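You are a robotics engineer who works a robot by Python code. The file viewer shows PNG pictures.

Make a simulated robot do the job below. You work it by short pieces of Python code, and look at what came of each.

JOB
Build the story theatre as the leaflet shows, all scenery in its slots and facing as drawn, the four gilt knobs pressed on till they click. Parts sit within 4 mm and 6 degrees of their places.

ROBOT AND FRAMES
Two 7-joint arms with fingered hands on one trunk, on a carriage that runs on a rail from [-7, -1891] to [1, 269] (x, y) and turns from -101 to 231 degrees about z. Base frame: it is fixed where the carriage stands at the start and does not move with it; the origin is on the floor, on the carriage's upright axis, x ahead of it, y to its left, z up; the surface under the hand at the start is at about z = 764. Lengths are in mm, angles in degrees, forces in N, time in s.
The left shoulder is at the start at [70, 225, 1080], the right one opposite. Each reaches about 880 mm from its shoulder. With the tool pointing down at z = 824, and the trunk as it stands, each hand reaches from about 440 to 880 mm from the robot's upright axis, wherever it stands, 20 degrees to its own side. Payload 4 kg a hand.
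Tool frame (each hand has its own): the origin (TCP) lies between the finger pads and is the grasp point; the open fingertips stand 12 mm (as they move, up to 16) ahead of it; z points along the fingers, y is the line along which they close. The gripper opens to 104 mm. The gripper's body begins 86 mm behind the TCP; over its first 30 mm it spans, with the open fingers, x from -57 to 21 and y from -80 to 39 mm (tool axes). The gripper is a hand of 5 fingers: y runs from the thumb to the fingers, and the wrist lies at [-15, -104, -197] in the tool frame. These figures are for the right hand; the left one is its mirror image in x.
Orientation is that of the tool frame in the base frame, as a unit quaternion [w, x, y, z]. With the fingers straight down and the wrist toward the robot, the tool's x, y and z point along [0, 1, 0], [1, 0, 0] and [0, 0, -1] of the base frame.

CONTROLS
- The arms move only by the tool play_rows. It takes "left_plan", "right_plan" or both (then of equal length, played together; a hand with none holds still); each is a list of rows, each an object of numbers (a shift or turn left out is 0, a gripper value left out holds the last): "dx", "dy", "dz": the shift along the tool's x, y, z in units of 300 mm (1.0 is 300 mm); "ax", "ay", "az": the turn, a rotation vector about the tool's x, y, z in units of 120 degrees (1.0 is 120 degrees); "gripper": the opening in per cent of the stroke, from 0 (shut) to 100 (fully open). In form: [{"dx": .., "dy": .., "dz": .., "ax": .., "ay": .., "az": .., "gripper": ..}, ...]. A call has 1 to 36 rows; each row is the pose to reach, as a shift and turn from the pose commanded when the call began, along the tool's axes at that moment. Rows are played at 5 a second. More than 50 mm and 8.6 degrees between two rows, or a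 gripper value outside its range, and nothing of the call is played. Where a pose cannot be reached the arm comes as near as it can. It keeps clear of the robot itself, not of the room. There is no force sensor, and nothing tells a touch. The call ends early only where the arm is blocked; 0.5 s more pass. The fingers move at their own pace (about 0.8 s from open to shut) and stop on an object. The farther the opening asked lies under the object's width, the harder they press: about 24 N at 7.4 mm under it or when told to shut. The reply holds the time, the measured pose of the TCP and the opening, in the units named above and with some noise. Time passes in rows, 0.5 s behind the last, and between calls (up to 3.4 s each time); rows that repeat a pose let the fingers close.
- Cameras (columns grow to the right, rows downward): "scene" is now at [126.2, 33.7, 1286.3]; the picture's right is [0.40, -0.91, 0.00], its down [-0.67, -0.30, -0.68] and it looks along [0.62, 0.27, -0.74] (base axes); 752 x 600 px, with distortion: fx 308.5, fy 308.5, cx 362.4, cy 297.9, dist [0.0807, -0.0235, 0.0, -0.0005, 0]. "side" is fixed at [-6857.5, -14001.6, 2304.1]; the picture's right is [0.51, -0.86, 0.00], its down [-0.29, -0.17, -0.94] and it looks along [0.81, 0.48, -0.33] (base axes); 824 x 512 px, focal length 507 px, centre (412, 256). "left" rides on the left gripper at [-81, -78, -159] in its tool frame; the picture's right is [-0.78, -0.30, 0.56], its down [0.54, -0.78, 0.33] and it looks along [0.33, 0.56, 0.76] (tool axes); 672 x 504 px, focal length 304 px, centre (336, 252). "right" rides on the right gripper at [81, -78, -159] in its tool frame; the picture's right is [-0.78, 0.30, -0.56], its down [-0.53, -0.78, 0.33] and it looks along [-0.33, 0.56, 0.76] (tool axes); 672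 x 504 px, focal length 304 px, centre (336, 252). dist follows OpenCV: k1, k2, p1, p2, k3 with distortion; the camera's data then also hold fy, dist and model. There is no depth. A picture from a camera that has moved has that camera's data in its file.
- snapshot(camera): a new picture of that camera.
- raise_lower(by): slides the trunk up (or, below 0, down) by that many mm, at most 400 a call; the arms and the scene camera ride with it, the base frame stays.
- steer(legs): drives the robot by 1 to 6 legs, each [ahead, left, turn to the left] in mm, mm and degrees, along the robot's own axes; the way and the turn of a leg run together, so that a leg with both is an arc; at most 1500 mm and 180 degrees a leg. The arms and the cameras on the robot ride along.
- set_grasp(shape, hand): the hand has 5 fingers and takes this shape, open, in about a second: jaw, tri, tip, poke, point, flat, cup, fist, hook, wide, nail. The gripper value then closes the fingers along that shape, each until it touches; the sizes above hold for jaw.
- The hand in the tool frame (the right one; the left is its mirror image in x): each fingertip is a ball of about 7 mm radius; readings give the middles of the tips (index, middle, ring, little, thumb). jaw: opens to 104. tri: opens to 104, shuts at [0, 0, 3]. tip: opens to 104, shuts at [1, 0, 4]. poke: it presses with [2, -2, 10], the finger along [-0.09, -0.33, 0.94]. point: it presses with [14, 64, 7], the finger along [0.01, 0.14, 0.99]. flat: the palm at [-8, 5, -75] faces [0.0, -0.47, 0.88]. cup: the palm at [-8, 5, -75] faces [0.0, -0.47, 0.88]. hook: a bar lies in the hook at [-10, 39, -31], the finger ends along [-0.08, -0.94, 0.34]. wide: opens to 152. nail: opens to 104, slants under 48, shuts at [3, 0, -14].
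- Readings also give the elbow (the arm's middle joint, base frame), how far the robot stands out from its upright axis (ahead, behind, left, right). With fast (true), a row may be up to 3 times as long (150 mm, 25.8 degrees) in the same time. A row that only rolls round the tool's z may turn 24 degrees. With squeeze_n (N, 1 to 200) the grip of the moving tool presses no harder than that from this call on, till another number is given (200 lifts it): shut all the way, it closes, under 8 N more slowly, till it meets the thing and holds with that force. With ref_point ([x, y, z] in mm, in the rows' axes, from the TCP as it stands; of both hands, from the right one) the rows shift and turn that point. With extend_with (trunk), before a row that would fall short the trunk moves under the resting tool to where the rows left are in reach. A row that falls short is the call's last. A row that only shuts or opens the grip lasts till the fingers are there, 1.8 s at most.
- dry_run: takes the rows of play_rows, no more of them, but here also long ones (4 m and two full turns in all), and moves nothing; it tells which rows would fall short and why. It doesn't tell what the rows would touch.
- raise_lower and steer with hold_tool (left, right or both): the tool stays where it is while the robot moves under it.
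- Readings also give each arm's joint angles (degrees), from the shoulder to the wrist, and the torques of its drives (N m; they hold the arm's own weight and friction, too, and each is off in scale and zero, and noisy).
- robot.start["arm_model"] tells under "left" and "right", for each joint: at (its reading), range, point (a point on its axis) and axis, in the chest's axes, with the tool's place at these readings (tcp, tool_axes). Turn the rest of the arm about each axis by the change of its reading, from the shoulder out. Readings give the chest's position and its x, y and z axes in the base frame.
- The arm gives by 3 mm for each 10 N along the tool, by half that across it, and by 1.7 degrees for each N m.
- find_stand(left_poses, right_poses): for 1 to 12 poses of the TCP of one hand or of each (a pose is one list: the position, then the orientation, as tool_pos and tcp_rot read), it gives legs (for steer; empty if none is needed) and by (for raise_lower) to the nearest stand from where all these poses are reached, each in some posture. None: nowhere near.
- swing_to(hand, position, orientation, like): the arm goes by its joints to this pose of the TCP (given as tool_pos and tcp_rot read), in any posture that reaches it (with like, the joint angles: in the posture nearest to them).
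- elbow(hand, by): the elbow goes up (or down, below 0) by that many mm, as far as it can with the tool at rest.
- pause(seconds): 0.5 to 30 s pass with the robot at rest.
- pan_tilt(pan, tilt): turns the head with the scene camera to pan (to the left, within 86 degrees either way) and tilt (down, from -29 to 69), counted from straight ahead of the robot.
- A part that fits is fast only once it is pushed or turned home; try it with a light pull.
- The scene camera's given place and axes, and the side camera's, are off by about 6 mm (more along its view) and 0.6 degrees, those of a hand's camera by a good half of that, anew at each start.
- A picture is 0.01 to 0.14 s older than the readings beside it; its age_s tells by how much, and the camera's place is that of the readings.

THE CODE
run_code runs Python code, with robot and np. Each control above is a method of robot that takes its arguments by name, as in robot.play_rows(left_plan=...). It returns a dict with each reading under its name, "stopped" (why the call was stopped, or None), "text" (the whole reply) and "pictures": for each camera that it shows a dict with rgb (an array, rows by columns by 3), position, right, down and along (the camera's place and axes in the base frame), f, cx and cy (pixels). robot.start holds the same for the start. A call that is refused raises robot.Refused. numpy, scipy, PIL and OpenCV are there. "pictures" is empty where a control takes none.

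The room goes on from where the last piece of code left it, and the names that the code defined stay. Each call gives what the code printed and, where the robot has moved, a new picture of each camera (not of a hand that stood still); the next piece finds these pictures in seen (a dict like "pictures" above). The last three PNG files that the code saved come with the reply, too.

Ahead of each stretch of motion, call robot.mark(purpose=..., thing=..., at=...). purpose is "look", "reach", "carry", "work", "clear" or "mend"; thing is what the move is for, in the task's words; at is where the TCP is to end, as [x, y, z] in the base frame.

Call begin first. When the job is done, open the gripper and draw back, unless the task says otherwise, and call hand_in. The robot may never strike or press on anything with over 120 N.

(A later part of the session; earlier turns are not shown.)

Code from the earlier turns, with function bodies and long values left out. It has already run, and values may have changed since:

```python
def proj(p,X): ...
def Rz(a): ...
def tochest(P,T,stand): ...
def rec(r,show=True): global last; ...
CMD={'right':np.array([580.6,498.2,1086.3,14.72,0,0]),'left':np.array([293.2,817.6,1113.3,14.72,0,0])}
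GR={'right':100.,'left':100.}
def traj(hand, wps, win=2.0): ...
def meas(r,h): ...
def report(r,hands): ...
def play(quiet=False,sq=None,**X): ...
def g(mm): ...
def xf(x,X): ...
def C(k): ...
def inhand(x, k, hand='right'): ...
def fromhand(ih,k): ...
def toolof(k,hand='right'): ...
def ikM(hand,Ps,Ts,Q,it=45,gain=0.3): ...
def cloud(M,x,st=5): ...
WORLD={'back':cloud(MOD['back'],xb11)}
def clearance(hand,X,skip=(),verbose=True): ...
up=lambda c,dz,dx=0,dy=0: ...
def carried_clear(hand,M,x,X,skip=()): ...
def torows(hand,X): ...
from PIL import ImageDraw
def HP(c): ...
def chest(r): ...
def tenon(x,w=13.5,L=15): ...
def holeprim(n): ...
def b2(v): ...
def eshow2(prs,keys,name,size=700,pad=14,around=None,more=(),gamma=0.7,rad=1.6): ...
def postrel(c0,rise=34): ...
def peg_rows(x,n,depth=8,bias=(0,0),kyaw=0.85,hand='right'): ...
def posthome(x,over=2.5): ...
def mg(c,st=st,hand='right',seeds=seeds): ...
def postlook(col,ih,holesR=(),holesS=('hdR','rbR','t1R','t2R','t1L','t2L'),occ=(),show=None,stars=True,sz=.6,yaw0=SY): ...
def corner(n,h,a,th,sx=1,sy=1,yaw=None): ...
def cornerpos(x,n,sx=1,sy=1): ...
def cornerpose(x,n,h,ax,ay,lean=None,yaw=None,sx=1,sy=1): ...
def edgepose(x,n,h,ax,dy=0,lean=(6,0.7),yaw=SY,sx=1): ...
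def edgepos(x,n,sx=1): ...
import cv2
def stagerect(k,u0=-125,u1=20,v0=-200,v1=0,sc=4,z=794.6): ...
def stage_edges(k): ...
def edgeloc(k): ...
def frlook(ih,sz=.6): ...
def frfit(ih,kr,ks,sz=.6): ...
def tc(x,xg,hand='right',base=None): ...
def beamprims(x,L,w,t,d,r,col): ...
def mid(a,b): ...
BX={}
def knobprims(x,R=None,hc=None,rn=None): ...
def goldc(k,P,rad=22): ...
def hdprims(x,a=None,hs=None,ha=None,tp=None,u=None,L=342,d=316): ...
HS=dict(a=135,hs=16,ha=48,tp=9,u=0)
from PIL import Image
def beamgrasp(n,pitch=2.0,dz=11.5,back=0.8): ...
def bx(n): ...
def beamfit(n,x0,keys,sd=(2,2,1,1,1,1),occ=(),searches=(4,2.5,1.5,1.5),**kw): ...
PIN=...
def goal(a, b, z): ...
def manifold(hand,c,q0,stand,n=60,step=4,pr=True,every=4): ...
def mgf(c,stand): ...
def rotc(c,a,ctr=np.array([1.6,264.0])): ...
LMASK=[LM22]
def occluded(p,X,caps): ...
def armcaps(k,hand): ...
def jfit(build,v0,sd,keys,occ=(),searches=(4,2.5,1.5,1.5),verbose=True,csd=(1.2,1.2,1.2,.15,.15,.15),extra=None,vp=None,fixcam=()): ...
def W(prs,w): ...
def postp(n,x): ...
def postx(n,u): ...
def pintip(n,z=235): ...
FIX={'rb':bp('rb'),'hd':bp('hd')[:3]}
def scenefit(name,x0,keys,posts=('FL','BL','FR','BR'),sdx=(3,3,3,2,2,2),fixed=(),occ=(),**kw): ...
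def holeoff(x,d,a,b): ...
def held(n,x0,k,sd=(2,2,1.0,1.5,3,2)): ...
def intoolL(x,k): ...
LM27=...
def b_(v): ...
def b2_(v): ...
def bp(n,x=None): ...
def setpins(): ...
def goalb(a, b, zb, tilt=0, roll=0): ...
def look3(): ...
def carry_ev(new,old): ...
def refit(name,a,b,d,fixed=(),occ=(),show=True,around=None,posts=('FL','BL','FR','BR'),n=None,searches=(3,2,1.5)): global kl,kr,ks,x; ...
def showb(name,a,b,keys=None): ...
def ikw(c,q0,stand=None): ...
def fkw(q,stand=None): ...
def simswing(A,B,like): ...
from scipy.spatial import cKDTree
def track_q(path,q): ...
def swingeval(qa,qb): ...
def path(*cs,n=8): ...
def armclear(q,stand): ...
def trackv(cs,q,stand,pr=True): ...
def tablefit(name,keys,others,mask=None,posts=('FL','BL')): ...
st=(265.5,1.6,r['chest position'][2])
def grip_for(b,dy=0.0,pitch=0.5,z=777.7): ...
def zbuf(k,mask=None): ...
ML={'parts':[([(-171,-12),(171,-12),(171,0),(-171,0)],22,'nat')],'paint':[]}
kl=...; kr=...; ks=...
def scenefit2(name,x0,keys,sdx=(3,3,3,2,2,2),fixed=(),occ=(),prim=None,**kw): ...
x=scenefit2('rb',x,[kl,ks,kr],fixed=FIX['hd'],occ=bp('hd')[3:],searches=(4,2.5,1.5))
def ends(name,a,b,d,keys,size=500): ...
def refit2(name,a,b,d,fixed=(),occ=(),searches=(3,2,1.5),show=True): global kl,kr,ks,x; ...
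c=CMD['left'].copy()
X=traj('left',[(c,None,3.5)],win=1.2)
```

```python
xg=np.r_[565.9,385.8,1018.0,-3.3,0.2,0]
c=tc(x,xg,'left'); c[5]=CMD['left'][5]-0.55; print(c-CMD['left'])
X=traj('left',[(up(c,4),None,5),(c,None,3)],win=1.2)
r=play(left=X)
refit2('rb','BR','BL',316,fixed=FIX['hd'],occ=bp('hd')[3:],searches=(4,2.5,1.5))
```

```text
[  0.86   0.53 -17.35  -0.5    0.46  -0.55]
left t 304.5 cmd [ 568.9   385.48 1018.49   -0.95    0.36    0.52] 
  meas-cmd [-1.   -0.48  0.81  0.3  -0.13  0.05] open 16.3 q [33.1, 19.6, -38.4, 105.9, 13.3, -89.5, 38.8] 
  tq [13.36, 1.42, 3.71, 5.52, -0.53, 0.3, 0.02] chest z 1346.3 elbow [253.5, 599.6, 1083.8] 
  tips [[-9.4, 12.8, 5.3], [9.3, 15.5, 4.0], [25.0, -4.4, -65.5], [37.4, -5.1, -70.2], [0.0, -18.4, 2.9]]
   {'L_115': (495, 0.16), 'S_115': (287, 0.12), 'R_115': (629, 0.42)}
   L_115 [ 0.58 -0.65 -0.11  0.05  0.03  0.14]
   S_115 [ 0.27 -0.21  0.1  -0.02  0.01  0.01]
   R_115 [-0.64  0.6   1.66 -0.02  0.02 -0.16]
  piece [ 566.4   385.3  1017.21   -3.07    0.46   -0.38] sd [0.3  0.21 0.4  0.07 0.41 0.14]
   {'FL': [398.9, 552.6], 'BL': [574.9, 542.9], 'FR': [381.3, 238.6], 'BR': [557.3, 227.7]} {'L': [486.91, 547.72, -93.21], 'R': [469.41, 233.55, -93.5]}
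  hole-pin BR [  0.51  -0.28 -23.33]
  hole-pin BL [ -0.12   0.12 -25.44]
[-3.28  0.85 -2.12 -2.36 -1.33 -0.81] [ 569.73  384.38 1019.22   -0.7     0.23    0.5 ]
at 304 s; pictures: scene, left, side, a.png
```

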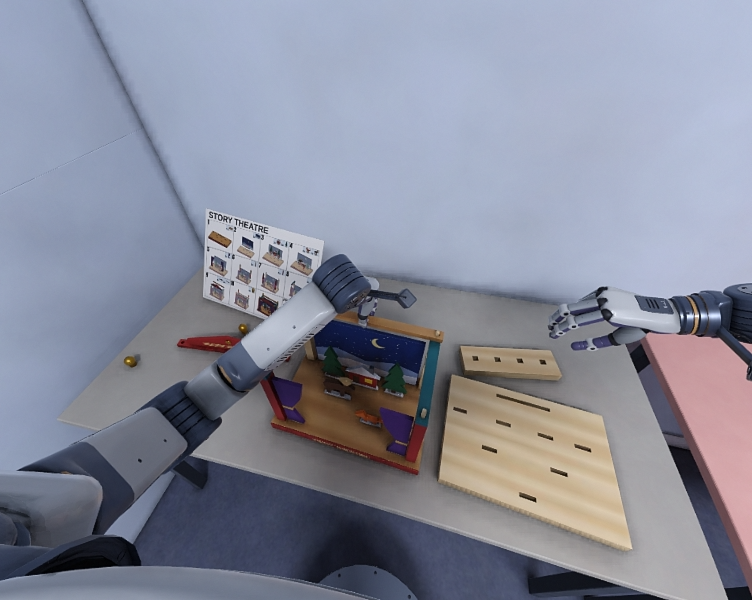

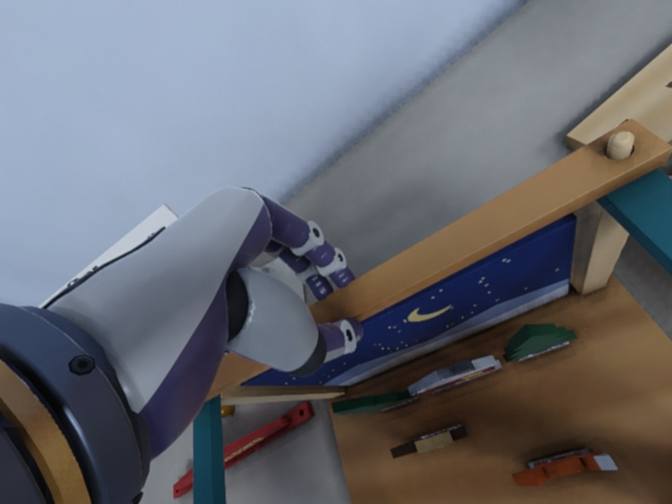

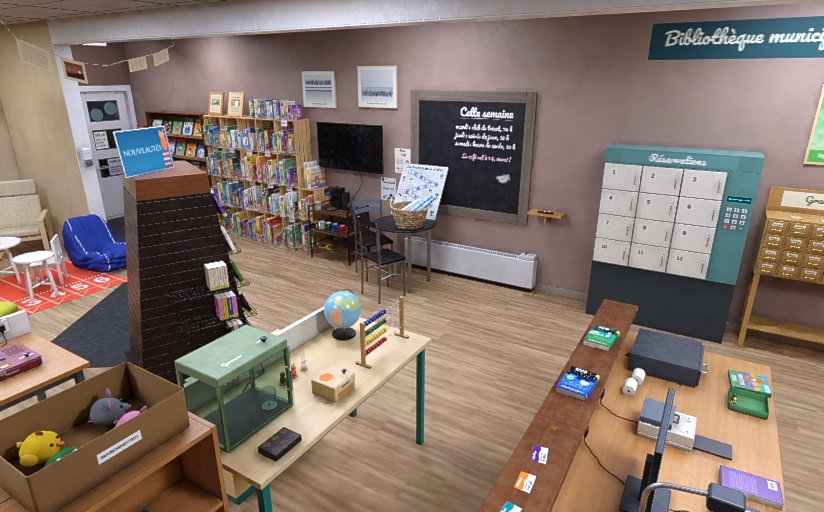

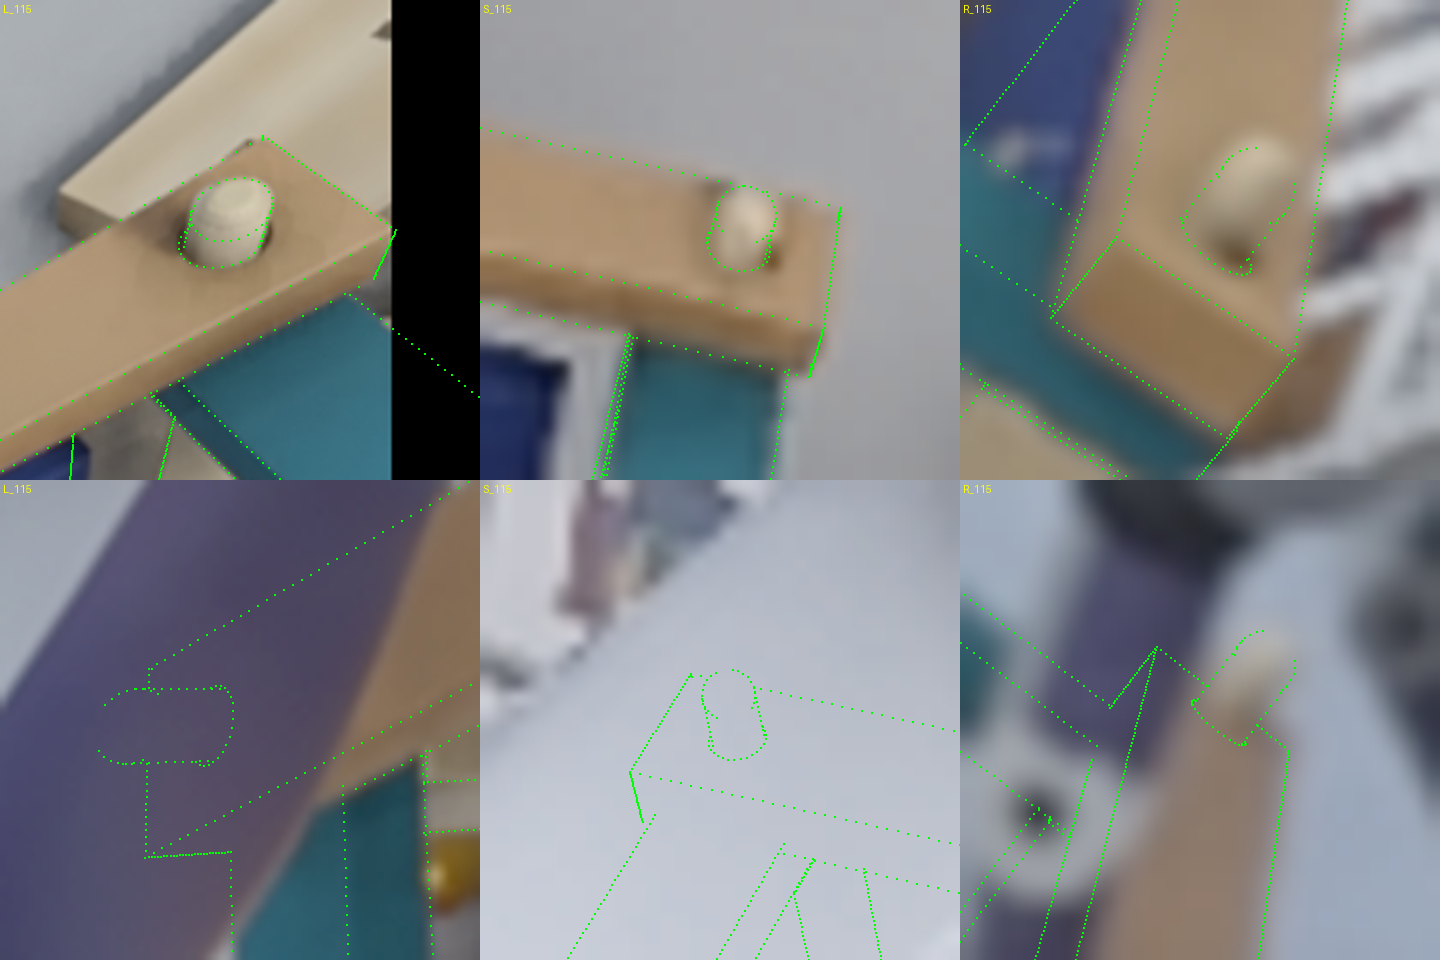

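```python
XB=np.r_[x[:2],1018.6,x[3],0,0]; WORLD['bB']=cloud(ML,XB,6)
xh=bx('hd')
def faceview(k,u=-4.2,sc=8):
    vs=np.arange(40,-40,-1/sc); zs=np.arange(65,-14,-1/sc); Vv,Z=np.meshgrid(vs,zs)
    X=xf(xh,np.c_[np.full(Vv.size,u),Vv.ravel(),Z.ravel()]); p=C(k); uv=proj(p,X).astype('float32')
    im=cv2.remap((255*(p['rgb']/255.)**0.7).astype('uint8'),uv[:,0].reshape(Vv.shape),uv[:,1].reshape(Vv.shape),cv2.INTER_CUBIC); im=Image.fromarray(im); d=ImageDraw.Draw(im)
    for z in range(0,61,10): d.line([0,(65-z)*sc,12,(65-z)*sc],fill=(255,255,0)); d.text((14,(65-z)*sc-5),str(z),fill=(255,255,0))
    d.line([40*sc,0,40*sc,20],fill=(0,255,0)); return im
ims=[faceview(k) for k in ('L_102','L_104','L_96')]; Wd=Image.new('RGB',(640*3,632)); [Wd.paste(im,(640*i,0)) for i,im in enumerate(ims)]; Wd.save('a.png')
allobs=np.vstack([WORLD[n] for n in ('pFL','pBL','bL','pFR','pBR','bR','bB','curtL','back')])[::3]; AT=cKDTree(allobs)
q0=np.array(last['left_joint angles'])
Ghd=np.array([561,787,805,4,2,0]); Phd=np.array([392,396,1090,-3.4,2,0])
q=trackv([CMD['left'],up(CMD['left'],55),np.r_[562,660,1075,0,2,0],np.r_[560,770,960,4,2,0],Ghd,up(Ghd,310)],q0,st)
for h in (16,22,28):
    s2=(st[0],h,st[2]); print(h)
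    c=rotc(up(Ghd,310),h-st[1]); qq=q.copy()
    for hh in np.linspace(st[1],h,6): qq,e,m=ikw(up(Ghd,310),qq,(st[0],hh,st[2]))
    trackv([up(Ghd,310),up(Phd,25),up(Phd,-45)],qq,s2)
```

```text
[ 569.  385. 1073.   -1.] [ 38  19 -36 109  17 -97  38] m 18 cl 65 [ 275.  596. 1100.]
     [ 562  660 1075    0] [ 23  48  -9 105  44 -77  16] m 20 cl 83 [ 164.  747. 1144.]
     [560 770 960   4] [ 14  49  -5  84  48 -57   2] m 41 cl 180 [ 129.  749. 1132.]
     [561 787 805   4] [ 18  38 -11  56  53 -37 -18] m 54 cl 143 [ 158.  703. 1096.]
     [ 561.  787. 1115.    4.] [ 25  58  -3  91  56 -74   5] m 41 cl 157 [ 150.  783. 1192.]
16
     [ 392.  396. 1115.   -3.] [  38   16  -50  135   20 -111   46] m 4 cl 160 [ 189.  638. 1095.]
     [ 392.  396. 1045.   -3.] [ 30  22 -55 131  13 -99  46] m 5 cl 161 [ 141.  654. 1074.]
22
     [ 392.  396. 1115.   -3.] [  40   11  -53  130   20 -109   43] m 6 cl 171 [ 171.  631. 1096.]
     [ 392.  396. 1045.   -3.] [ 33  16 -59 127  13 -97  43] m 8 cl 169 [ 125.  644. 1074.]
28
     [ 392.  396. 1115.   -3.] [  42    6  -56  126   20 -107   41] m 8 cl 183 [ 153.  624. 1100.]
     [ 392.  396. 1045.   -3.] [ 35  11 -61 123  14 -95  41] m 10 cl 176 [ 110.  634. 1076.]
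at 304 s; pictures: a.png
```

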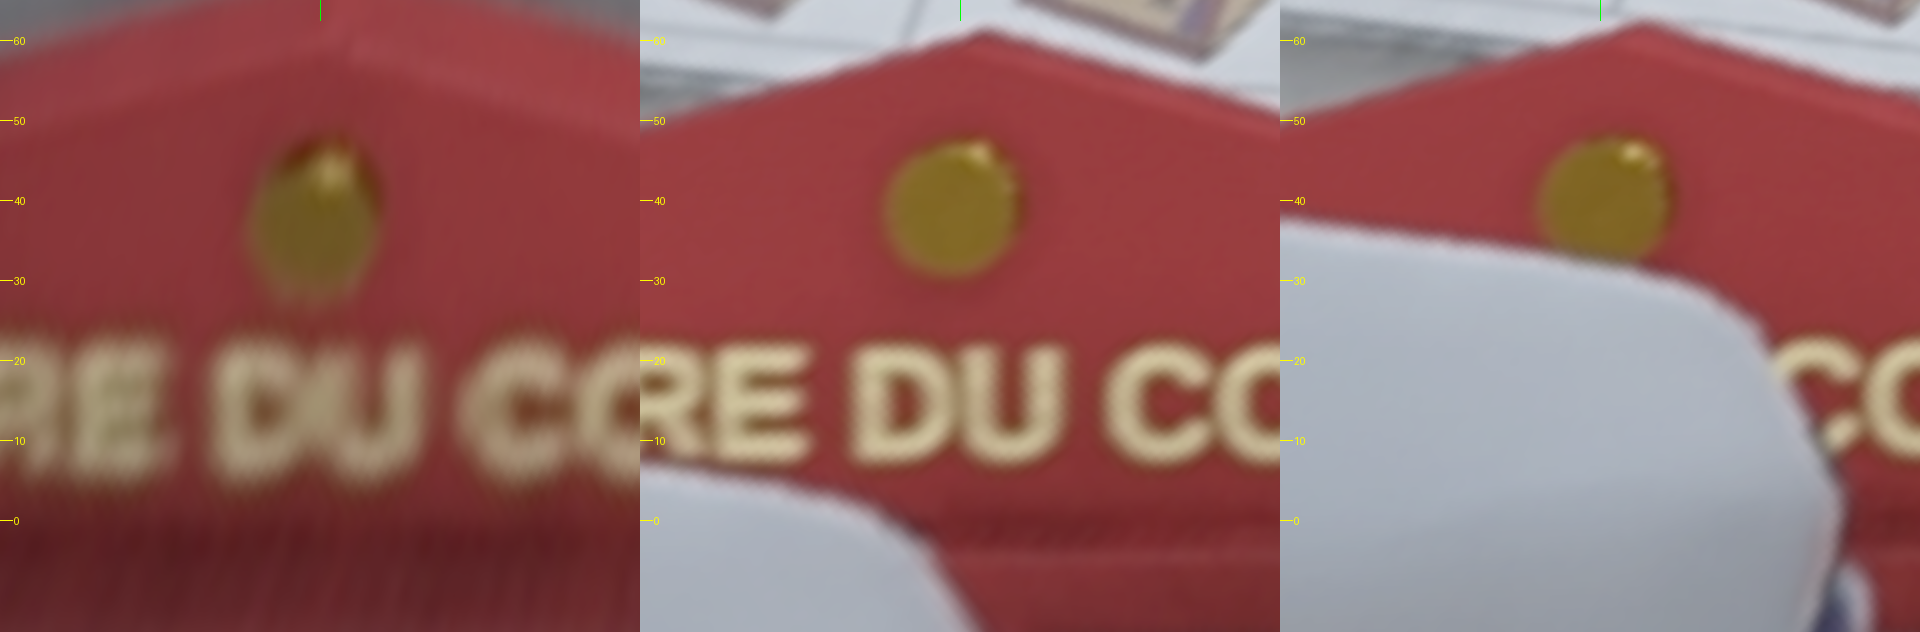

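```python
for ro in (20,28,35):
    print('roll',ro)
    Ghd=np.array([561,787,802,4,1.5,ro]); Phd=np.array([392,396,1082,-3.4,1.5,ro])
    q=trackv([CMD['left'],up(CMD['left'],55),np.r_[562,660,1075,0,1.5,ro/2],np.r_[560,790,980,4,1.5,ro],Ghd,up(Ghd,295),np.r_[490,600,1100,0,1.5,ro],up(Phd,14),up(Phd,-40)],q0,st)
    P,T,pts=fkw(q); 
    # is the front-left pin hidden from the head camera?
    cs=C(ks)['position']; 
    for n in ('FL','FR'):
        L=np.linspace(cs,np.r_[PIN[n],1030],60); A_=np.linspace(pts[3],pts[5],20); print('   ',n,'sight line to forearm',round(np.linalg.norm(L[:,None]-A_[None],axis=2).min()))
```

```text
roll 20
     [ 569.  385. 1073.   -1.] [ 38  19 -36 109  17 -97  38] m 18 cl 65 [ 275.  596. 1100.]
     [ 562.  660. 1075.    0.] [ 26  49 -16 107  35 -81  18] m 19 cl 83 [ 175.  748. 1150.]
     [560. 790. 980.   4.] [ 17  53 -15  91  27 -61  12] m 37 cl 162 [ 136.  761. 1150.]
     [561. 787. 802.   4.] [ 17  38 -21  65  15 -38  12] m 55 cl 96 [ 153.  701. 1092.]
     [ 561.  787. 1097.    4.] [ 26  58 -13  99  35 -76  10] m 39 cl 105 [ 155.  780. 1189.]
     [ 490.  600. 1100.    0.] [ 25  49 -23 128  23 -98  27] m 16 cl 174 [ 172.  745. 1146.]
     [ 392.  396. 1096.   -3.] [  78   32  -94  139   39 -115   88] m -15 cl 149 [ 352.  662. 1282.]
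     [ 392.  396. 1042.   -3.] [  73   32 -101  136   29 -111   89] m 1 cl 169 [ 345.  662. 1256.]
    FL sight line to forearm 7
    FR sight line to forearm 93
roll 28
     [ 569.  385. 1073.   -1.] [ 38  19 -36 109  17 -97  38] m 18 cl 65 [ 275.  596. 1100.]
     [ 562.  660. 1075.    0.] [ 27  49 -19 108  31 -82  19] m 19 cl 83 [ 179.  748. 1153.]
     [560. 790. 980.   4.] [ 19  53 -21  93  18 -64  16] m 35 cl 140 [ 141.  760. 1151.]
     [561. 787. 802.   4.] [ 17  38 -26  66   1 -41  22] m 54 cl 76 [ 157.  697. 1091.]
     [ 561.  787. 1097.    4.] [ 27  58 -18 101  27 -78  11] m 37 cl 80 [ 159.  779. 1189.]
     [ 490.  600. 1100.    0.] [  28   47  -29  128   15 -103   25] m 12 cl 161 [ 186.  736. 1142.]
     [ 392.  396. 1096.   -3.] [  89   24 -106  136   47 -115   95] m -40 cl 144 [ 379.  622. 1336.]
     [ 392.  396. 1042.   -3.] [  84   23 -113  133   38 -112   98] m 0 cl 171 [ 378.  616. 1305.]
    FL sight line to forearm 29
    FR sight line to forearm 68
roll 35
     [ 569.  385. 1073.   -1.] [ 38  19 -36 109  17 -97  38] m 18 cl 65 [ 275.  596. 1100.]
     [ 562.  660. 1075.    0.] [ 29  49 -22 109  28 -83  19] m 18 cl 83 [ 182.  747. 1154.]
     [560. 790. 980.   4.] [ 20  52 -26  94  10 -66  19] m 34 cl 120 [ 147.  759. 1151.]
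     [561. 787. 802.   4.] [ 19  37 -31  65  -8 -44  29] m 51 cl 57 [ 163.  693. 1090.]
     [ 561.  787. 1097.    4.] [ 29  57 -22 102  20 -80  12] m 35 cl 58 [ 164.  777. 1188.]
     [ 490.  600. 1100.    0.] [  30   45  -34  128    7 -107   22] m 8 cl 148 [ 196.  727. 1138.]
     [ 392.  396. 1096.   -3.] [   9   -6  -44  133  -53 -115   -9] m -41 cl 121 [ 132.  445. 1016.]
     [ 392.  396. 1042.   -3.] [   3   -1  -44  130  -50 -107    0] m 1 cl 155 [  94.  471. 1008.]
    FL sight line to forearm 137
    FR sight line to forearm 50
at 304 s; pictures: none, as the robot has not moved
```

```python
MH={'parts':[([(-171,-12),(171,-12),(171,0),(-171,0)],22,'red'),([(-135,0),(135,0),(135,20),(0,58),(-135,20)],8.4,'red')],'paint':[]}
WORLD['hd']=cloud(MH,xh,5)
b=BX['hd']; Ghd=np.r_[b[0]+1.3,b[1]+1.1,802.5,b[3]+1.6,1.5,0]
c0=CMD['left'].copy()
X0=np.array([np.r_[up(c0,1.0),g(34)]]); GR0=GR['left']; GR['left']=g(34)
X=np.vstack([X0,traj('left',[(up(c0,46),None,28),(np.r_[555,620,1072,2,1.5,0],None,44),(np.r_[558,770,975,5,1.5,0],g(26),44),(up(Ghd,55),g(24),38),(Ghd,g(24),18)],win=2.2)]); GR['left']=GR0
print(np.round(X,1)); clearance('left',X[3:])
q=np.array(last['left_joint angles']); cl=[]
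for a in X: q,e,m=ikw(a,q); cl.append((round(armclear(q,st)),round(m)))
print(cl,np.round(q))
rr=robot.dry_run(left_plan=torows('left',X)); print(rr['text'])
if 'every row' in rr['text'] and min(a for a,b_ in cl)>40:
    robot.mark(purpose='reach',thing='red header',at=[float(v) for v in Ghd[:3]])
    r=play(left=X)
    kl,ks,kr=look3()
```

```text
[[ 568.9  385.5 1019.5   -1.     0.4    0.5   32.7]
 [ 568.9  385.5 1024.9   -1.     0.4    0.5   32.7]
 [ 568.8  386.7 1042.    -0.9    0.4    0.5   32.7]
 [ 567.9  402.2 1059.2   -0.7    0.4    0.5   32.7]
 [ 565.9  435.6 1066.1   -0.3    0.6    0.4   32.7]
 [ 563.4  478.3 1067.5    0.2    0.8    0.3   32.7]
 [ 560.9  520.9 1068.8    0.8    1.     0.2   32.7]
 [ 558.3  563.6 1070.2    1.3    1.2    0.1   32.7]
 [ 556.3  605.2 1067.7    1.9    1.4    0.    32.4]
 [ 555.7  643.9 1054.9    2.5    1.5    0.    31.3]
 [ 556.2  680.2 1033.1    3.2    1.5    0.    29.6]
 [ 556.9  716.1 1009.9    3.9    1.5    0.    27.8]
 [ 557.6  749.   985.3    4.6    1.5    0.    26. ]
 [ 558.4  769.7  955.5    5.     1.5    0.    24.8]
 [ 559.1  778.2  920.4    5.3    1.5    0.    24.1]
 [ 559.8  783.5  884.7    5.4    1.5    0.    23.5]
 [ 560.3  786.7  856.     5.5    1.5    0.    23.2]
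 [ 560.4  787.7  835.2    5.6    1.5    0.    23.1]
 [ 560.4  787.7  818.     5.6    1.5    0.    23.1]
 [ 560.4  787.7  806.6    5.6    1.5    0.    23.1]
 [ 560.4  787.7  802.5    5.6    1.5    0.    23.1]]
clearance (mm,row,part): {'pBL': (27.8, 3, 2), 'bB': (29.7, 0, 4), 'hd': (4.3, 14, 4)}
[(64, 26), (65, 25), (68, 23), (75, 21), (85, 21), (100, 23), (118, 26), (136, 29), (154, 33), (165, 37), (169, 42), (176, 47), (184, 54), (183, 58), (174, 63), (165, 67), (157, 65), (152, 61), (147, 58), (143, 55), (142, 54)] [ 18.  38. -12.  56.  51. -37. -14.]
every row is in reach
left fingertips at the last pose, as now bent (base frame): [[574.0, 780.0, 798.0], [574.0, 798.0, 799.0], [551.0, 812.0, 867.0], [550.0, 824.0, 873.0], [542.0, 786.0, 799.0]]
left t 309.0 cmd [560.43 787.69 802.5    5.57   1.5    0.  ] 
  meas-cmd [ 0.07 -0.69 -1.   -0.06  0.04  0.01] open 23.7 q [17.7, 38.4, -11.6, 56.1, 51.1, -36.7, -14.8] 
  tq [10.85, 11.61, 3.98, 5.87, -0.08, 0.63, 0.11] chest z 1346.9 elbow [157.9, 702.9, 1095.7] 
  tips [[-8.2, 19.3, 4.4], [8.6, 19.4, 3.8], [25.0, -7.1, -55.9], [36.0, -9.6, -61.0], [-0.1, -19.8, 3.0]]
at 309 s; pictures: scene, left, side
```

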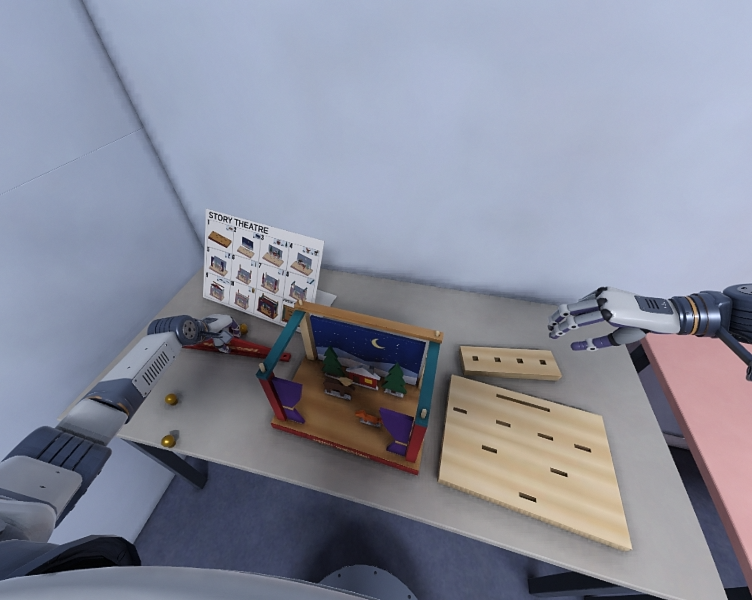

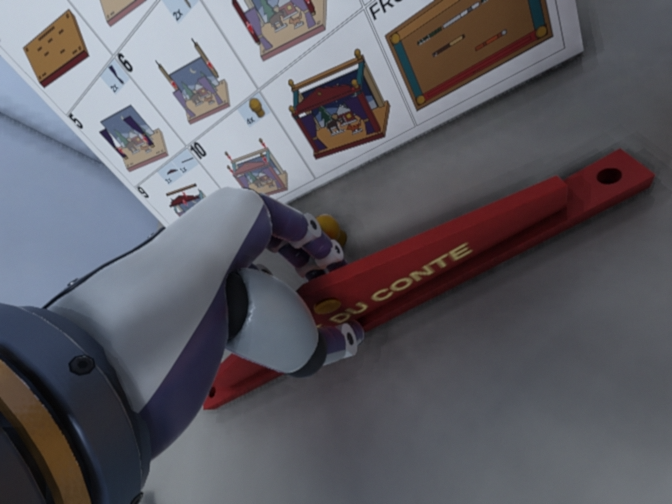

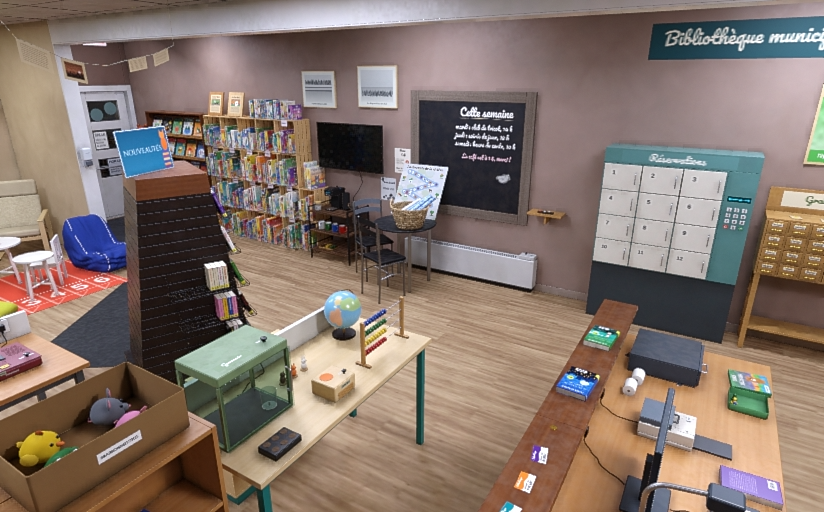

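```python
zbuf(kl,LM27)
HD={'L':342.,'w':22.,'t':12.,'r':4.5}
def hdp(x,s=None):
    s=s or {}; H_={**HS,**HD,**s}
    o=hdprims(x,a=H_['a'],hs=H_['hs'],ha=H_['ha'],tp=H_['tp'],u=H_['u'])
    o[:3]=beamprims(x,H_['L'],H_['w'],H_['t'],316,H_['r'],'red'); return o
names=['L','w','t','r','a','hs','ha','tp','u']; s0=[{**HS,**HD}[n] for n in names]
v=jfit(lambda v:hdp(xh,dict(zip(names,v))),s0,[.5,.5,.5,.3,.5,.5,.5,.5,.3],[kl],searches=(4,2.5,1.5,1.5))
print(dict(zip(names,np.round(v,2)))); print(intoolL(xh,kl),toolof(kl,'left')-CMD['left'])
eshow2(jfit.prs[:5],[kl],'a.png',size=1100,around=[(570,615,776),(548,950,776)],pad=20,rad=1)
```

```text
{'L_116': (235, 0.18)}
   L_116 [-1.07  0.93  1.01 -0.01 -0.08  0.09]
{'L': np.float64(341.44), 'w': np.float64(21.47), 't': np.float64(12.09), 'r': np.float64(4.79), 'a': np.float64(135.4), 'hs': np.float64(20.66), 'ha': np.float64(58.47), 'tp': np.float64(7.92), 'u': np.float64(0.34)}
[ -2.68  -0.21 -24.76  -1.54  -0.39   0.08] [ 1.51 -0.59 -0.92 -0.06  0.11 -0.06]
at 309 s; pictures: a.png
```

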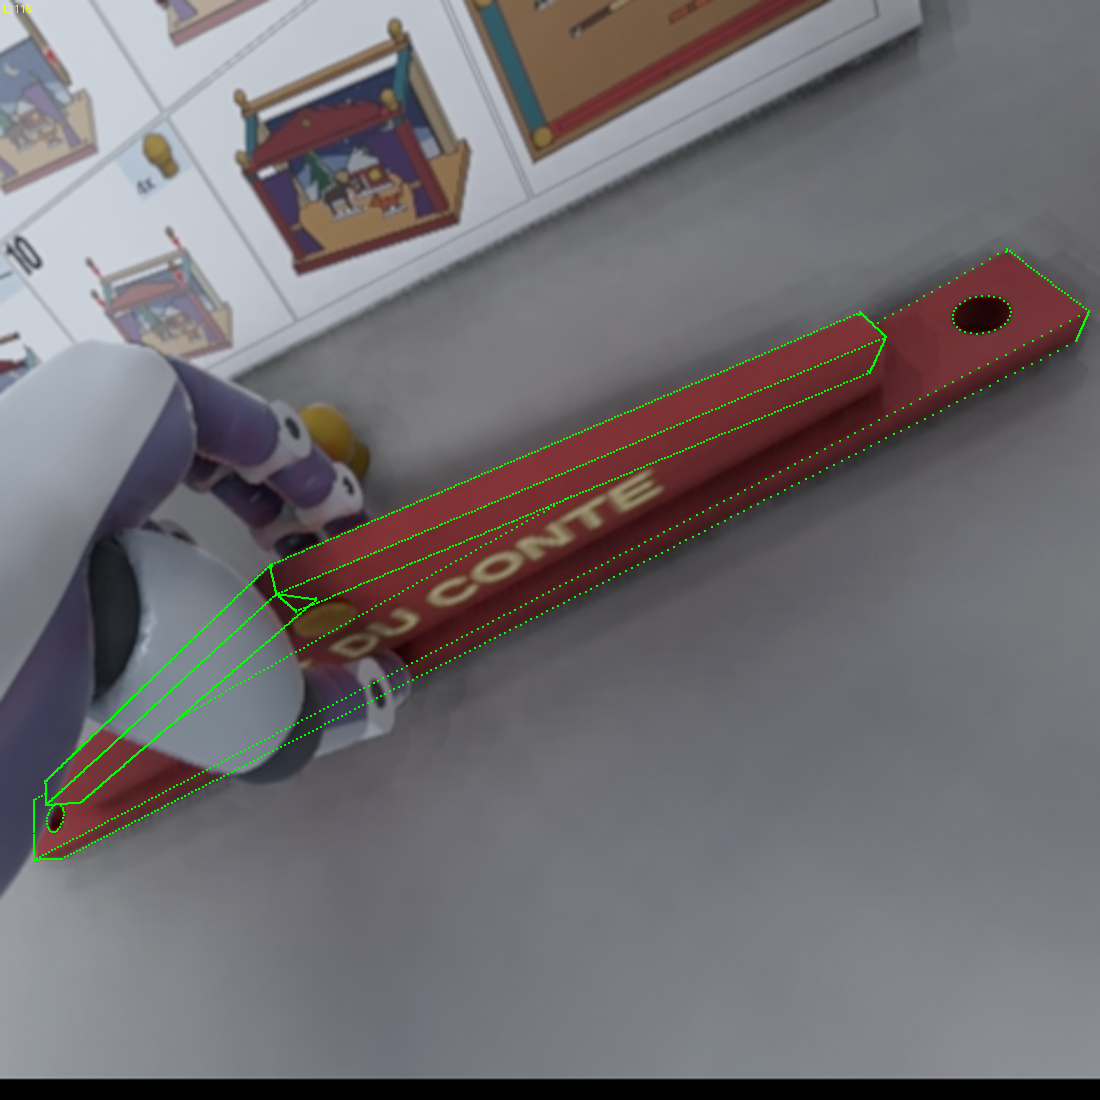

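```python
HD.update(L=341.6,w=21.6,t=12.0,r=4.7); HS.update(a=135.3,hs=20.4,ha=58.3,tp=8.0,u=0.1)
bp0=bp
def bp(n,x=None):
    if n=='hd': return hdp(bx(n) if x is None else x)
    return bp0(n,x)
WORLD.pop('hd'); c0=CMD['left'].copy(); x=xh.copy(); ih=inhand(x,kl)
Mid=np.r_[480,610,1102,1,1.5,0]
X0=np.array([np.r_[c0,0]]); GR0=GR['left']; GR['left']=0
X=np.vstack([X0,traj('left',[(up(c0,40),None,22),(np.r_[540,782,1085,5,1.5,0],None,38),(Mid,None,38)],win=2.5)]); GR['left']=GR0
print(np.round(X,1))
q=np.array(last['left_joint angles']); cl=[]
for a in X: q,e,m=ikw(a,q); cl.append((round(armclear(q,st)),round(m)))
print(cl,np.round(q),np.round(fkw(q)[2][3]))
clearance('left',X); cc=carried_clear('left',MH,x,X)
rr=robot.dry_run(left_plan=torows('left',X)); print(rr['text'])
if 'every row' in rr['text'] and min(v_[0] for v_ in cc.values())>20:
    robot.mark(purpose='carry',thing='red header',at=[393.0,396.0,1044.0])
    r=play(left=X)
    kl,ks,kr=look3()
    LM8=[(0,300),(42,300),(158,223),(218,182),(258,186),(277,196),(318,217),(347,248),(352,262),(318,275),(300,275),(305,292),(322,312),(352,305),(365,322),(358,346),(329,360),(303,374),(270,368),(229,351),(204,410),(154,464),(139,504),(0,504)]
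    LMASK[0]=LM8
    x=held('hd',fromhand(ih,kl),kl); print(intoolL(x,kl))
    eshow2(bp('hd',x)[:5],[kl],'a.png',size=1100,around=xf(x,[(0,-171,0),(0,171,0)]),pad=20,rad=1)
```

```text
[[ 560.4  787.7  802.5    5.6    1.5    0.     0. ]
 [ 560.4  787.7  807.     5.6    1.5    0.     0. ]
 [ 560.4  787.7  819.4    5.6    1.5    0.     0. ]
 [ 559.6  787.5  843.1    5.6    1.5    0.     0. ]
 [ 557.7  786.9  874.2    5.5    1.5    0.     0. ]
 [ 554.7  786.1  910.2    5.4    1.5    0.     0. ]
 [ 551.6  785.2  946.9    5.3    1.5    0.     0. ]
 [ 548.5  784.4  983.7    5.2    1.5    0.     0. ]
 [ 545.4  783.5 1020.5    5.2    1.5    0.     0. ]
 [ 541.8  780.4 1055.1    5.     1.5    0.     0. ]
 [ 535.   765.9 1078.3    4.6    1.5    0.     0. ]
 [ 524.9  738.7 1089.2    4.     1.5    0.     0. ]
 [ 512.8  704.1 1092.7    3.2    1.5    0.     0. ]
 [ 500.7  669.4 1096.1    2.4    1.5    0.     0. ]
 [ 489.5  637.4 1099.3    1.6    1.5    0.     0. ]
 [ 482.5  617.3 1101.3    1.2    1.5    0.     0. ]
 [ 480.   610.  1102.     1.     1.5    0.     0. ]]
[(142, 54), (143, 55), (147, 58), (154, 63), (164, 67), (177, 65), (191, 60), (208, 56), (227, 52), (246, 48), (253, 45), (248, 40), (235, 33), (223, 27), (214, 22), (210, 19), (209, 18)] [ 13.  55.  -6. 126.  45. -84.  32.] [ 121.  773. 1162.]
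clearance (mm,row,part): {}
carried clearance {}
every row is in reach
left fingertips at the last pose, as now bent (base frame): [[499.0, 601.0, 1098.0], [499.0, 618.0, 1098.0], [471.0, 635.0, 1158.0], [468.0, 646.0, 1163.0], [460.0, 610.0, 1098.0]]
left t 313.5 cmd [ 480.   610.  1102.     1.     1.5    0. ] 
  meas-cmd [-1.   -1.2  -0.5   0.13 -0.28  0.07] open 3.3 q [13.4, 55.7, -6.1, 126.1, 44.8, -84.1, 32.2] 
  tq [9.33, 10.33, 6.07, 3.36, -0.56, 0.46, 0.09] chest z 1346.9 elbow [119.9, 775.4, 1166.0] 
  tips [[-7.4, 8.1, 4.0], [8.6, 7.8, 4.2], [24.6, -4.4, -65.5], [37.0, -6.3, -70.8], [-0.3, -9.9, 2.2]]
   {'L_117': (264, 0.31)}
  v [ 478.01  609.96 1077.17    0.86    2.76    0.09] sd [0.1  0.26 0.2  0.07 0.09 0.14]
[ -3.08   1.03 -24.73  -0.29   2.15   0.07]
at 313 s; pictures: scene, left, side, a.png
```

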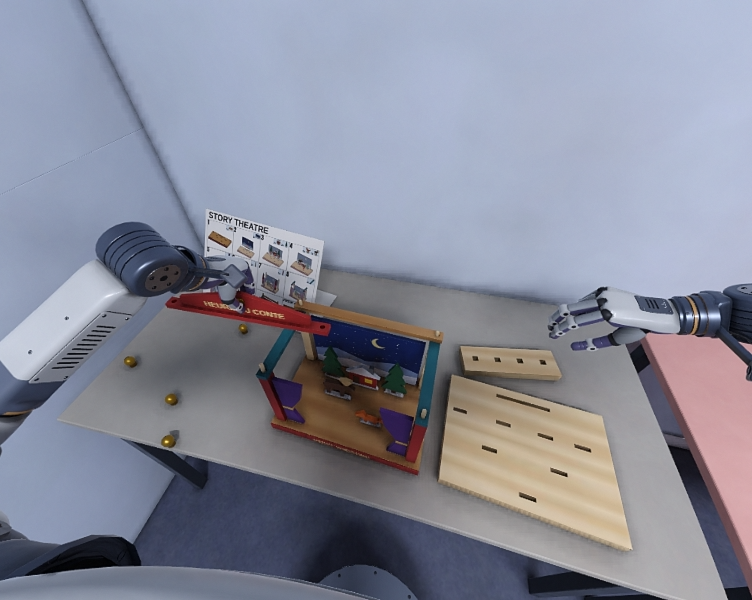

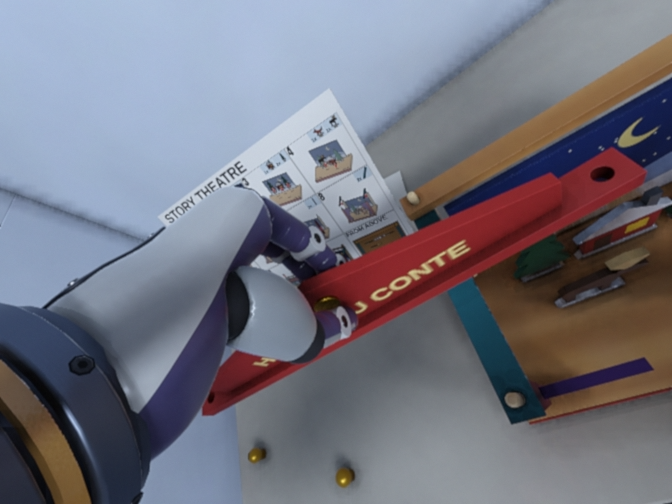

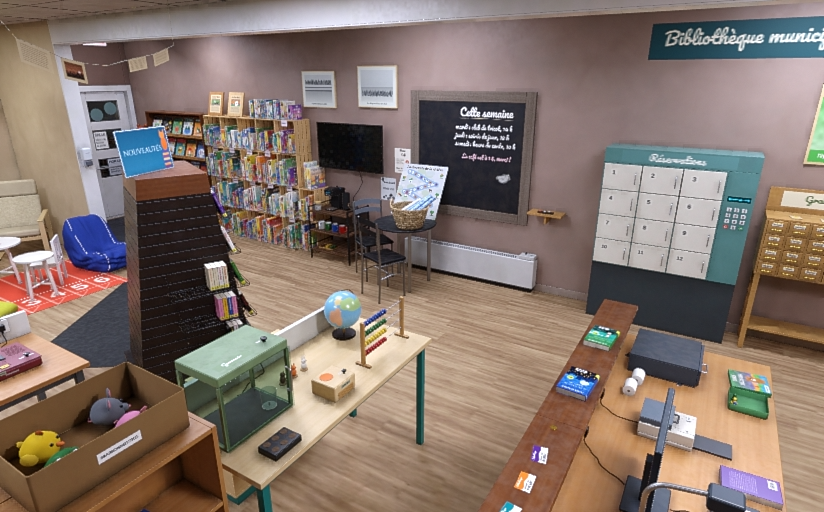

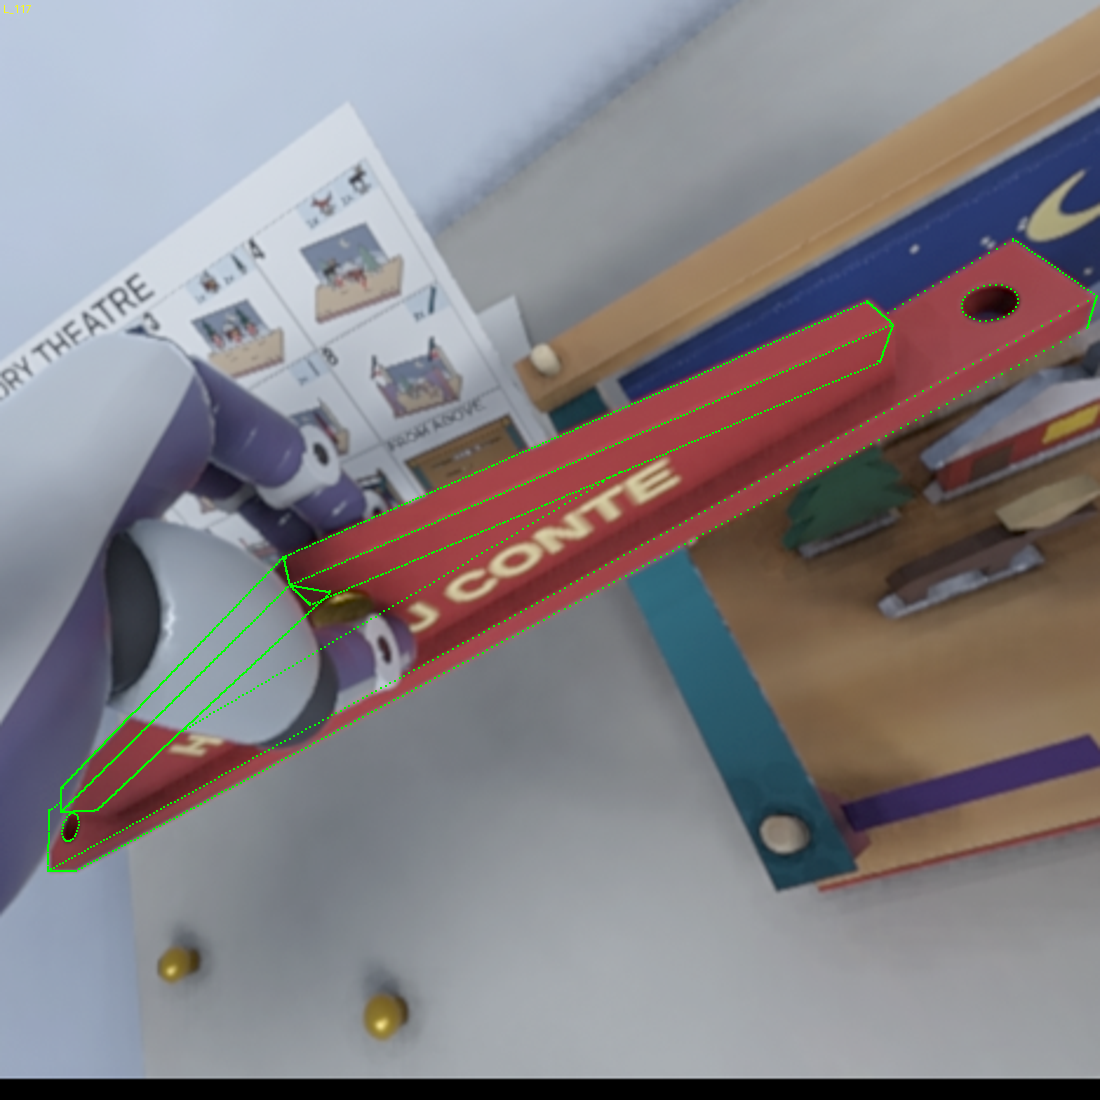

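```python
setpins(); xg=goalb('FR','FL',1044,tilt=0); cH=tc(x,xg,'left'); print(xg,cH)
q0=np.array(last['left_joint angles']); qr0=np.array(last['right_joint angles'])
for h in (20,26,32):
    s2=(st[0],h,st[2]); print(h); qq=q0.copy(); qr=qr0.copy()
    for hh in np.linspace(st[1],h,8):
        qq,e,m=ikw(CMD['left'],qq,(st[0],hh,st[2]))
        P,T=tochest(*HP(CMD['right']),(st[0],hh,st[2])); Q,er,mr,pts=ikM('right',P[None],T[None],qr[None],it=60,gain=0.0); qr=Q[0]
    print('  right',np.round(qr),round(mr[0]),round(er[0],1))
    qe=trackv([CMD['left'],up(cH,14,10,30),cH,up(cH,-38)],qq,s2)
    P,T,pts=fkw(qe,s2); cs=np.r_[Rz(h)[:2,:2]@[130,20]+[0,265],1550]
    for n in ('FL','FR'):
        L=np.linspace(cs,np.r_[PIN[n],1030],60); A_=np.linspace(pts[3],pts[5],20); print('   ',n,'sight line to forearm',round(np.linalg.norm(L[:,None]-A_[None],axis=2).min()))
```

```text
[ 390.13  395.6  1056.     -3.21    0.      0.  ] [ 390.92  395.6  1080.89   -3.06    4.26   -0.1 ]
20
  right [  99.   90. -126.   85.   -9.   67.   68.] 21 0.0
     [ 401.  426. 1095.   -3.] [  35   19  -50  132   19 -102   41] m 12 cl 179 [ 143.  658. 1087.]
     [ 391.  396. 1081.   -3.] [  34   16  -55  132   13 -103   44] m 12 cl 174 [ 145.  639. 1077.]
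     [ 391.  396. 1043.   -3.] [ 30  18 -58 130  10 -96  44] m 12 cl 172 [ 120.  646. 1068.]
    FL sight line to forearm 41
    FR sight line to forearm 142
26
  right [ 101.  101. -125.   86.  -14.   69.   70.] 22 0.0
     [ 401.  426. 1095.   -3.] [  38   14  -53  127   19 -100   39] m 15 cl 185 [ 128.  650. 1090.]
     [ 391.  396. 1081.   -3.] [  36   11  -58  127   14 -101   41] m 14 cl 183 [ 129.  632. 1080.]
     [ 391.  396. 1043.   -3.] [ 32  14 -61 125  11 -94  42] m 15 cl 177 [ 105.  637. 1070.]
    FL sight line to forearm 45
    FR sight line to forearm 137
32
  right [ 100.  111. -122.   87.  -17.   72.   72.] 25 0.0
     [ 401.  426. 1095.   -3.] [ 40   9 -57 123  20 -98  37] m 17 cl 189 [ 113.  642. 1094.]
     [ 391.  396. 1081.   -3.] [ 38   6 -61 123  15 -98  39] m 17 cl 192 [ 114.  625. 1085.]
     [ 391.  396. 1043.   -3.] [ 35   9 -64 121  12 -92  40] m 18 cl 184 [  91.  628. 1073.]
    FL sight line to forearm 47
    FR sight line to forearm 133
at 313 s; pictures: none, as the robot has not moved
```

```python
ih=inhand(x,kl)
r=robot.steer(legs=[[0,0,19]],hold_tool='both'); rec(r,show=False); report(r,['left','right']); print(r['stopped'],chest(r))
st=(265.5,chest(r)[1],1346.5)
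dm=meas(r,'left')-CMD['left']
if r['stopped'] is None and np.abs(dm[:3]).max()<6:
    X=traj('left',[(up(cH,16,10,34),None,36),(cH,None,14)],win=2.2); print(np.round(X,1))
    cc=carried_clear('left',MH,x,X)
    rr=robot.dry_run(left_plan=torows('left',np.vstack([X,np.r_[up(cH,-39),0]]))); print(rr['text'])
    if 'every row' in rr['text']:
        r=play(left=X)
        kl,ks,kr=look3()
        x=held('hd',fromhand(ih,kl),kl); print(intoolL(x,kl)); showb('hd','FR','FL')
```

```text
left t 316.7 cmd [ 480.   610.  1102.     1.     1.5    0. ] 
  meas-cmd [-0.6  -1.4  -0.9   0.13  0.2   0.06] open 2.3 q [39.8, 31.8, -32.2, 111.8, 37.6, -88.0, 23.0] 
  tq [13.84, 3.3, 4.95, 4.67, -0.5, 0.67, 0.07] chest z 1346.9 elbow [117.3, 731.3, 1129.9] 
  tips [[-7.4, 8.1, 4.0], [8.6, 7.8, 4.2], [24.6, -4.4, -65.5], [37.0, -6.3, -70.8], [0.8, -10.6, 2.8]]
right t 316.7 cmd [ 550.   10. 1085. -272.   33.    0.] 
  meas-cmd [ 0.1   2.3   1.    0.1  -0.48 -0.04] open 40.6 q [96.0, 91.0, -122.4, 85.3, -10.1, 67.1, 69.2] 
  tq [5.78, -1.37, 6.65, 0.47, 1.34, 0.46, 0.07] chest z 1346.9 elbow [276.2, -236.0, 1337.1] 
  tips [[9.6, 26.6, 4.0], [-9.3, 27.5, 3.9], [-24.5, -6.3, -55.0], [-35.8, -8.2, -61.8], [0.3, -27.5, 1.4]]
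None (array([   0.9,  266.2, 1346.9]), np.float64(20.566103816354026))
[[ 476.8  602.8 1101.8    0.8    1.6   -0.     0. ]
 [ 468.   582.7 1101.2    0.4    1.9   -0.     0. ]
 [ 454.7  552.3 1100.4   -0.3    2.4   -0.     0. ]
 [ 441.   521.  1099.5   -1.     2.9   -0.     0. ]
 [ 427.3  489.7 1098.6   -1.7    3.3   -0.1    0. ]
 [ 413.7  458.7 1097.6   -2.4    3.8   -0.1    0. ]
 [ 403.4  433.9 1095.2   -2.9    4.1   -0.1    0. ]
 [ 397.3  417.1 1091.    -3.1    4.3   -0.1    0. ]
 [ 393.9  405.7 1085.7   -3.1    4.3   -0.1    0. ]
 [ 391.7  398.3 1082.2   -3.1    4.3   -0.1    0. ]
 [ 390.9  395.6 1080.9   -3.1    4.3   -0.1    0. ]]
carried clearance {'pFL': (14.4, 10), 'pFR': (14.3, 10)}
every row is in reach
left fingertips at the last pose, as now bent (base frame): [[398.0, 387.0, 1038.0], [399.0, 404.0, 1038.0], [383.0, 420.0, 1106.0], [381.0, 432.0, 1112.0], [380.0, 396.0, 1037.0]]
left t 319.2 cmd [ 390.92  395.6  1080.89   -3.06    4.26   -0.1 ] 
  meas-cmd [ 0.68 -1.1  -0.09  0.22  0.11  0.21] open 2.3 q [33.3, 14.8, -55.3, 131.6, 12.1, -103.1, 43.1] 
  tq [11.07, -1.63, 3.67, 5.56, -0.7, 0.49, 0.14] chest z 1346.9 elbow [144.4, 634.2, 1074.0] 
  tips [[-7.4, 8.1, 4.0], [8.6, 7.8, 4.2], [24.6, -4.4, -65.5], [37.0, -6.3, -70.8], [0.1, -10.5, 3.1]]
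   {'L_118': (253, 0.33)}
  v [ 389.63  394.1  1053.36   -3.     -0.91    0.99] sd [0.09 0.26 0.2  0.07 0.1  0.14]
[ -2.27  -0.29 -26.17  -0.19   1.48   0.94]
at 319 s; pictures: scene, left, side, a.png
```

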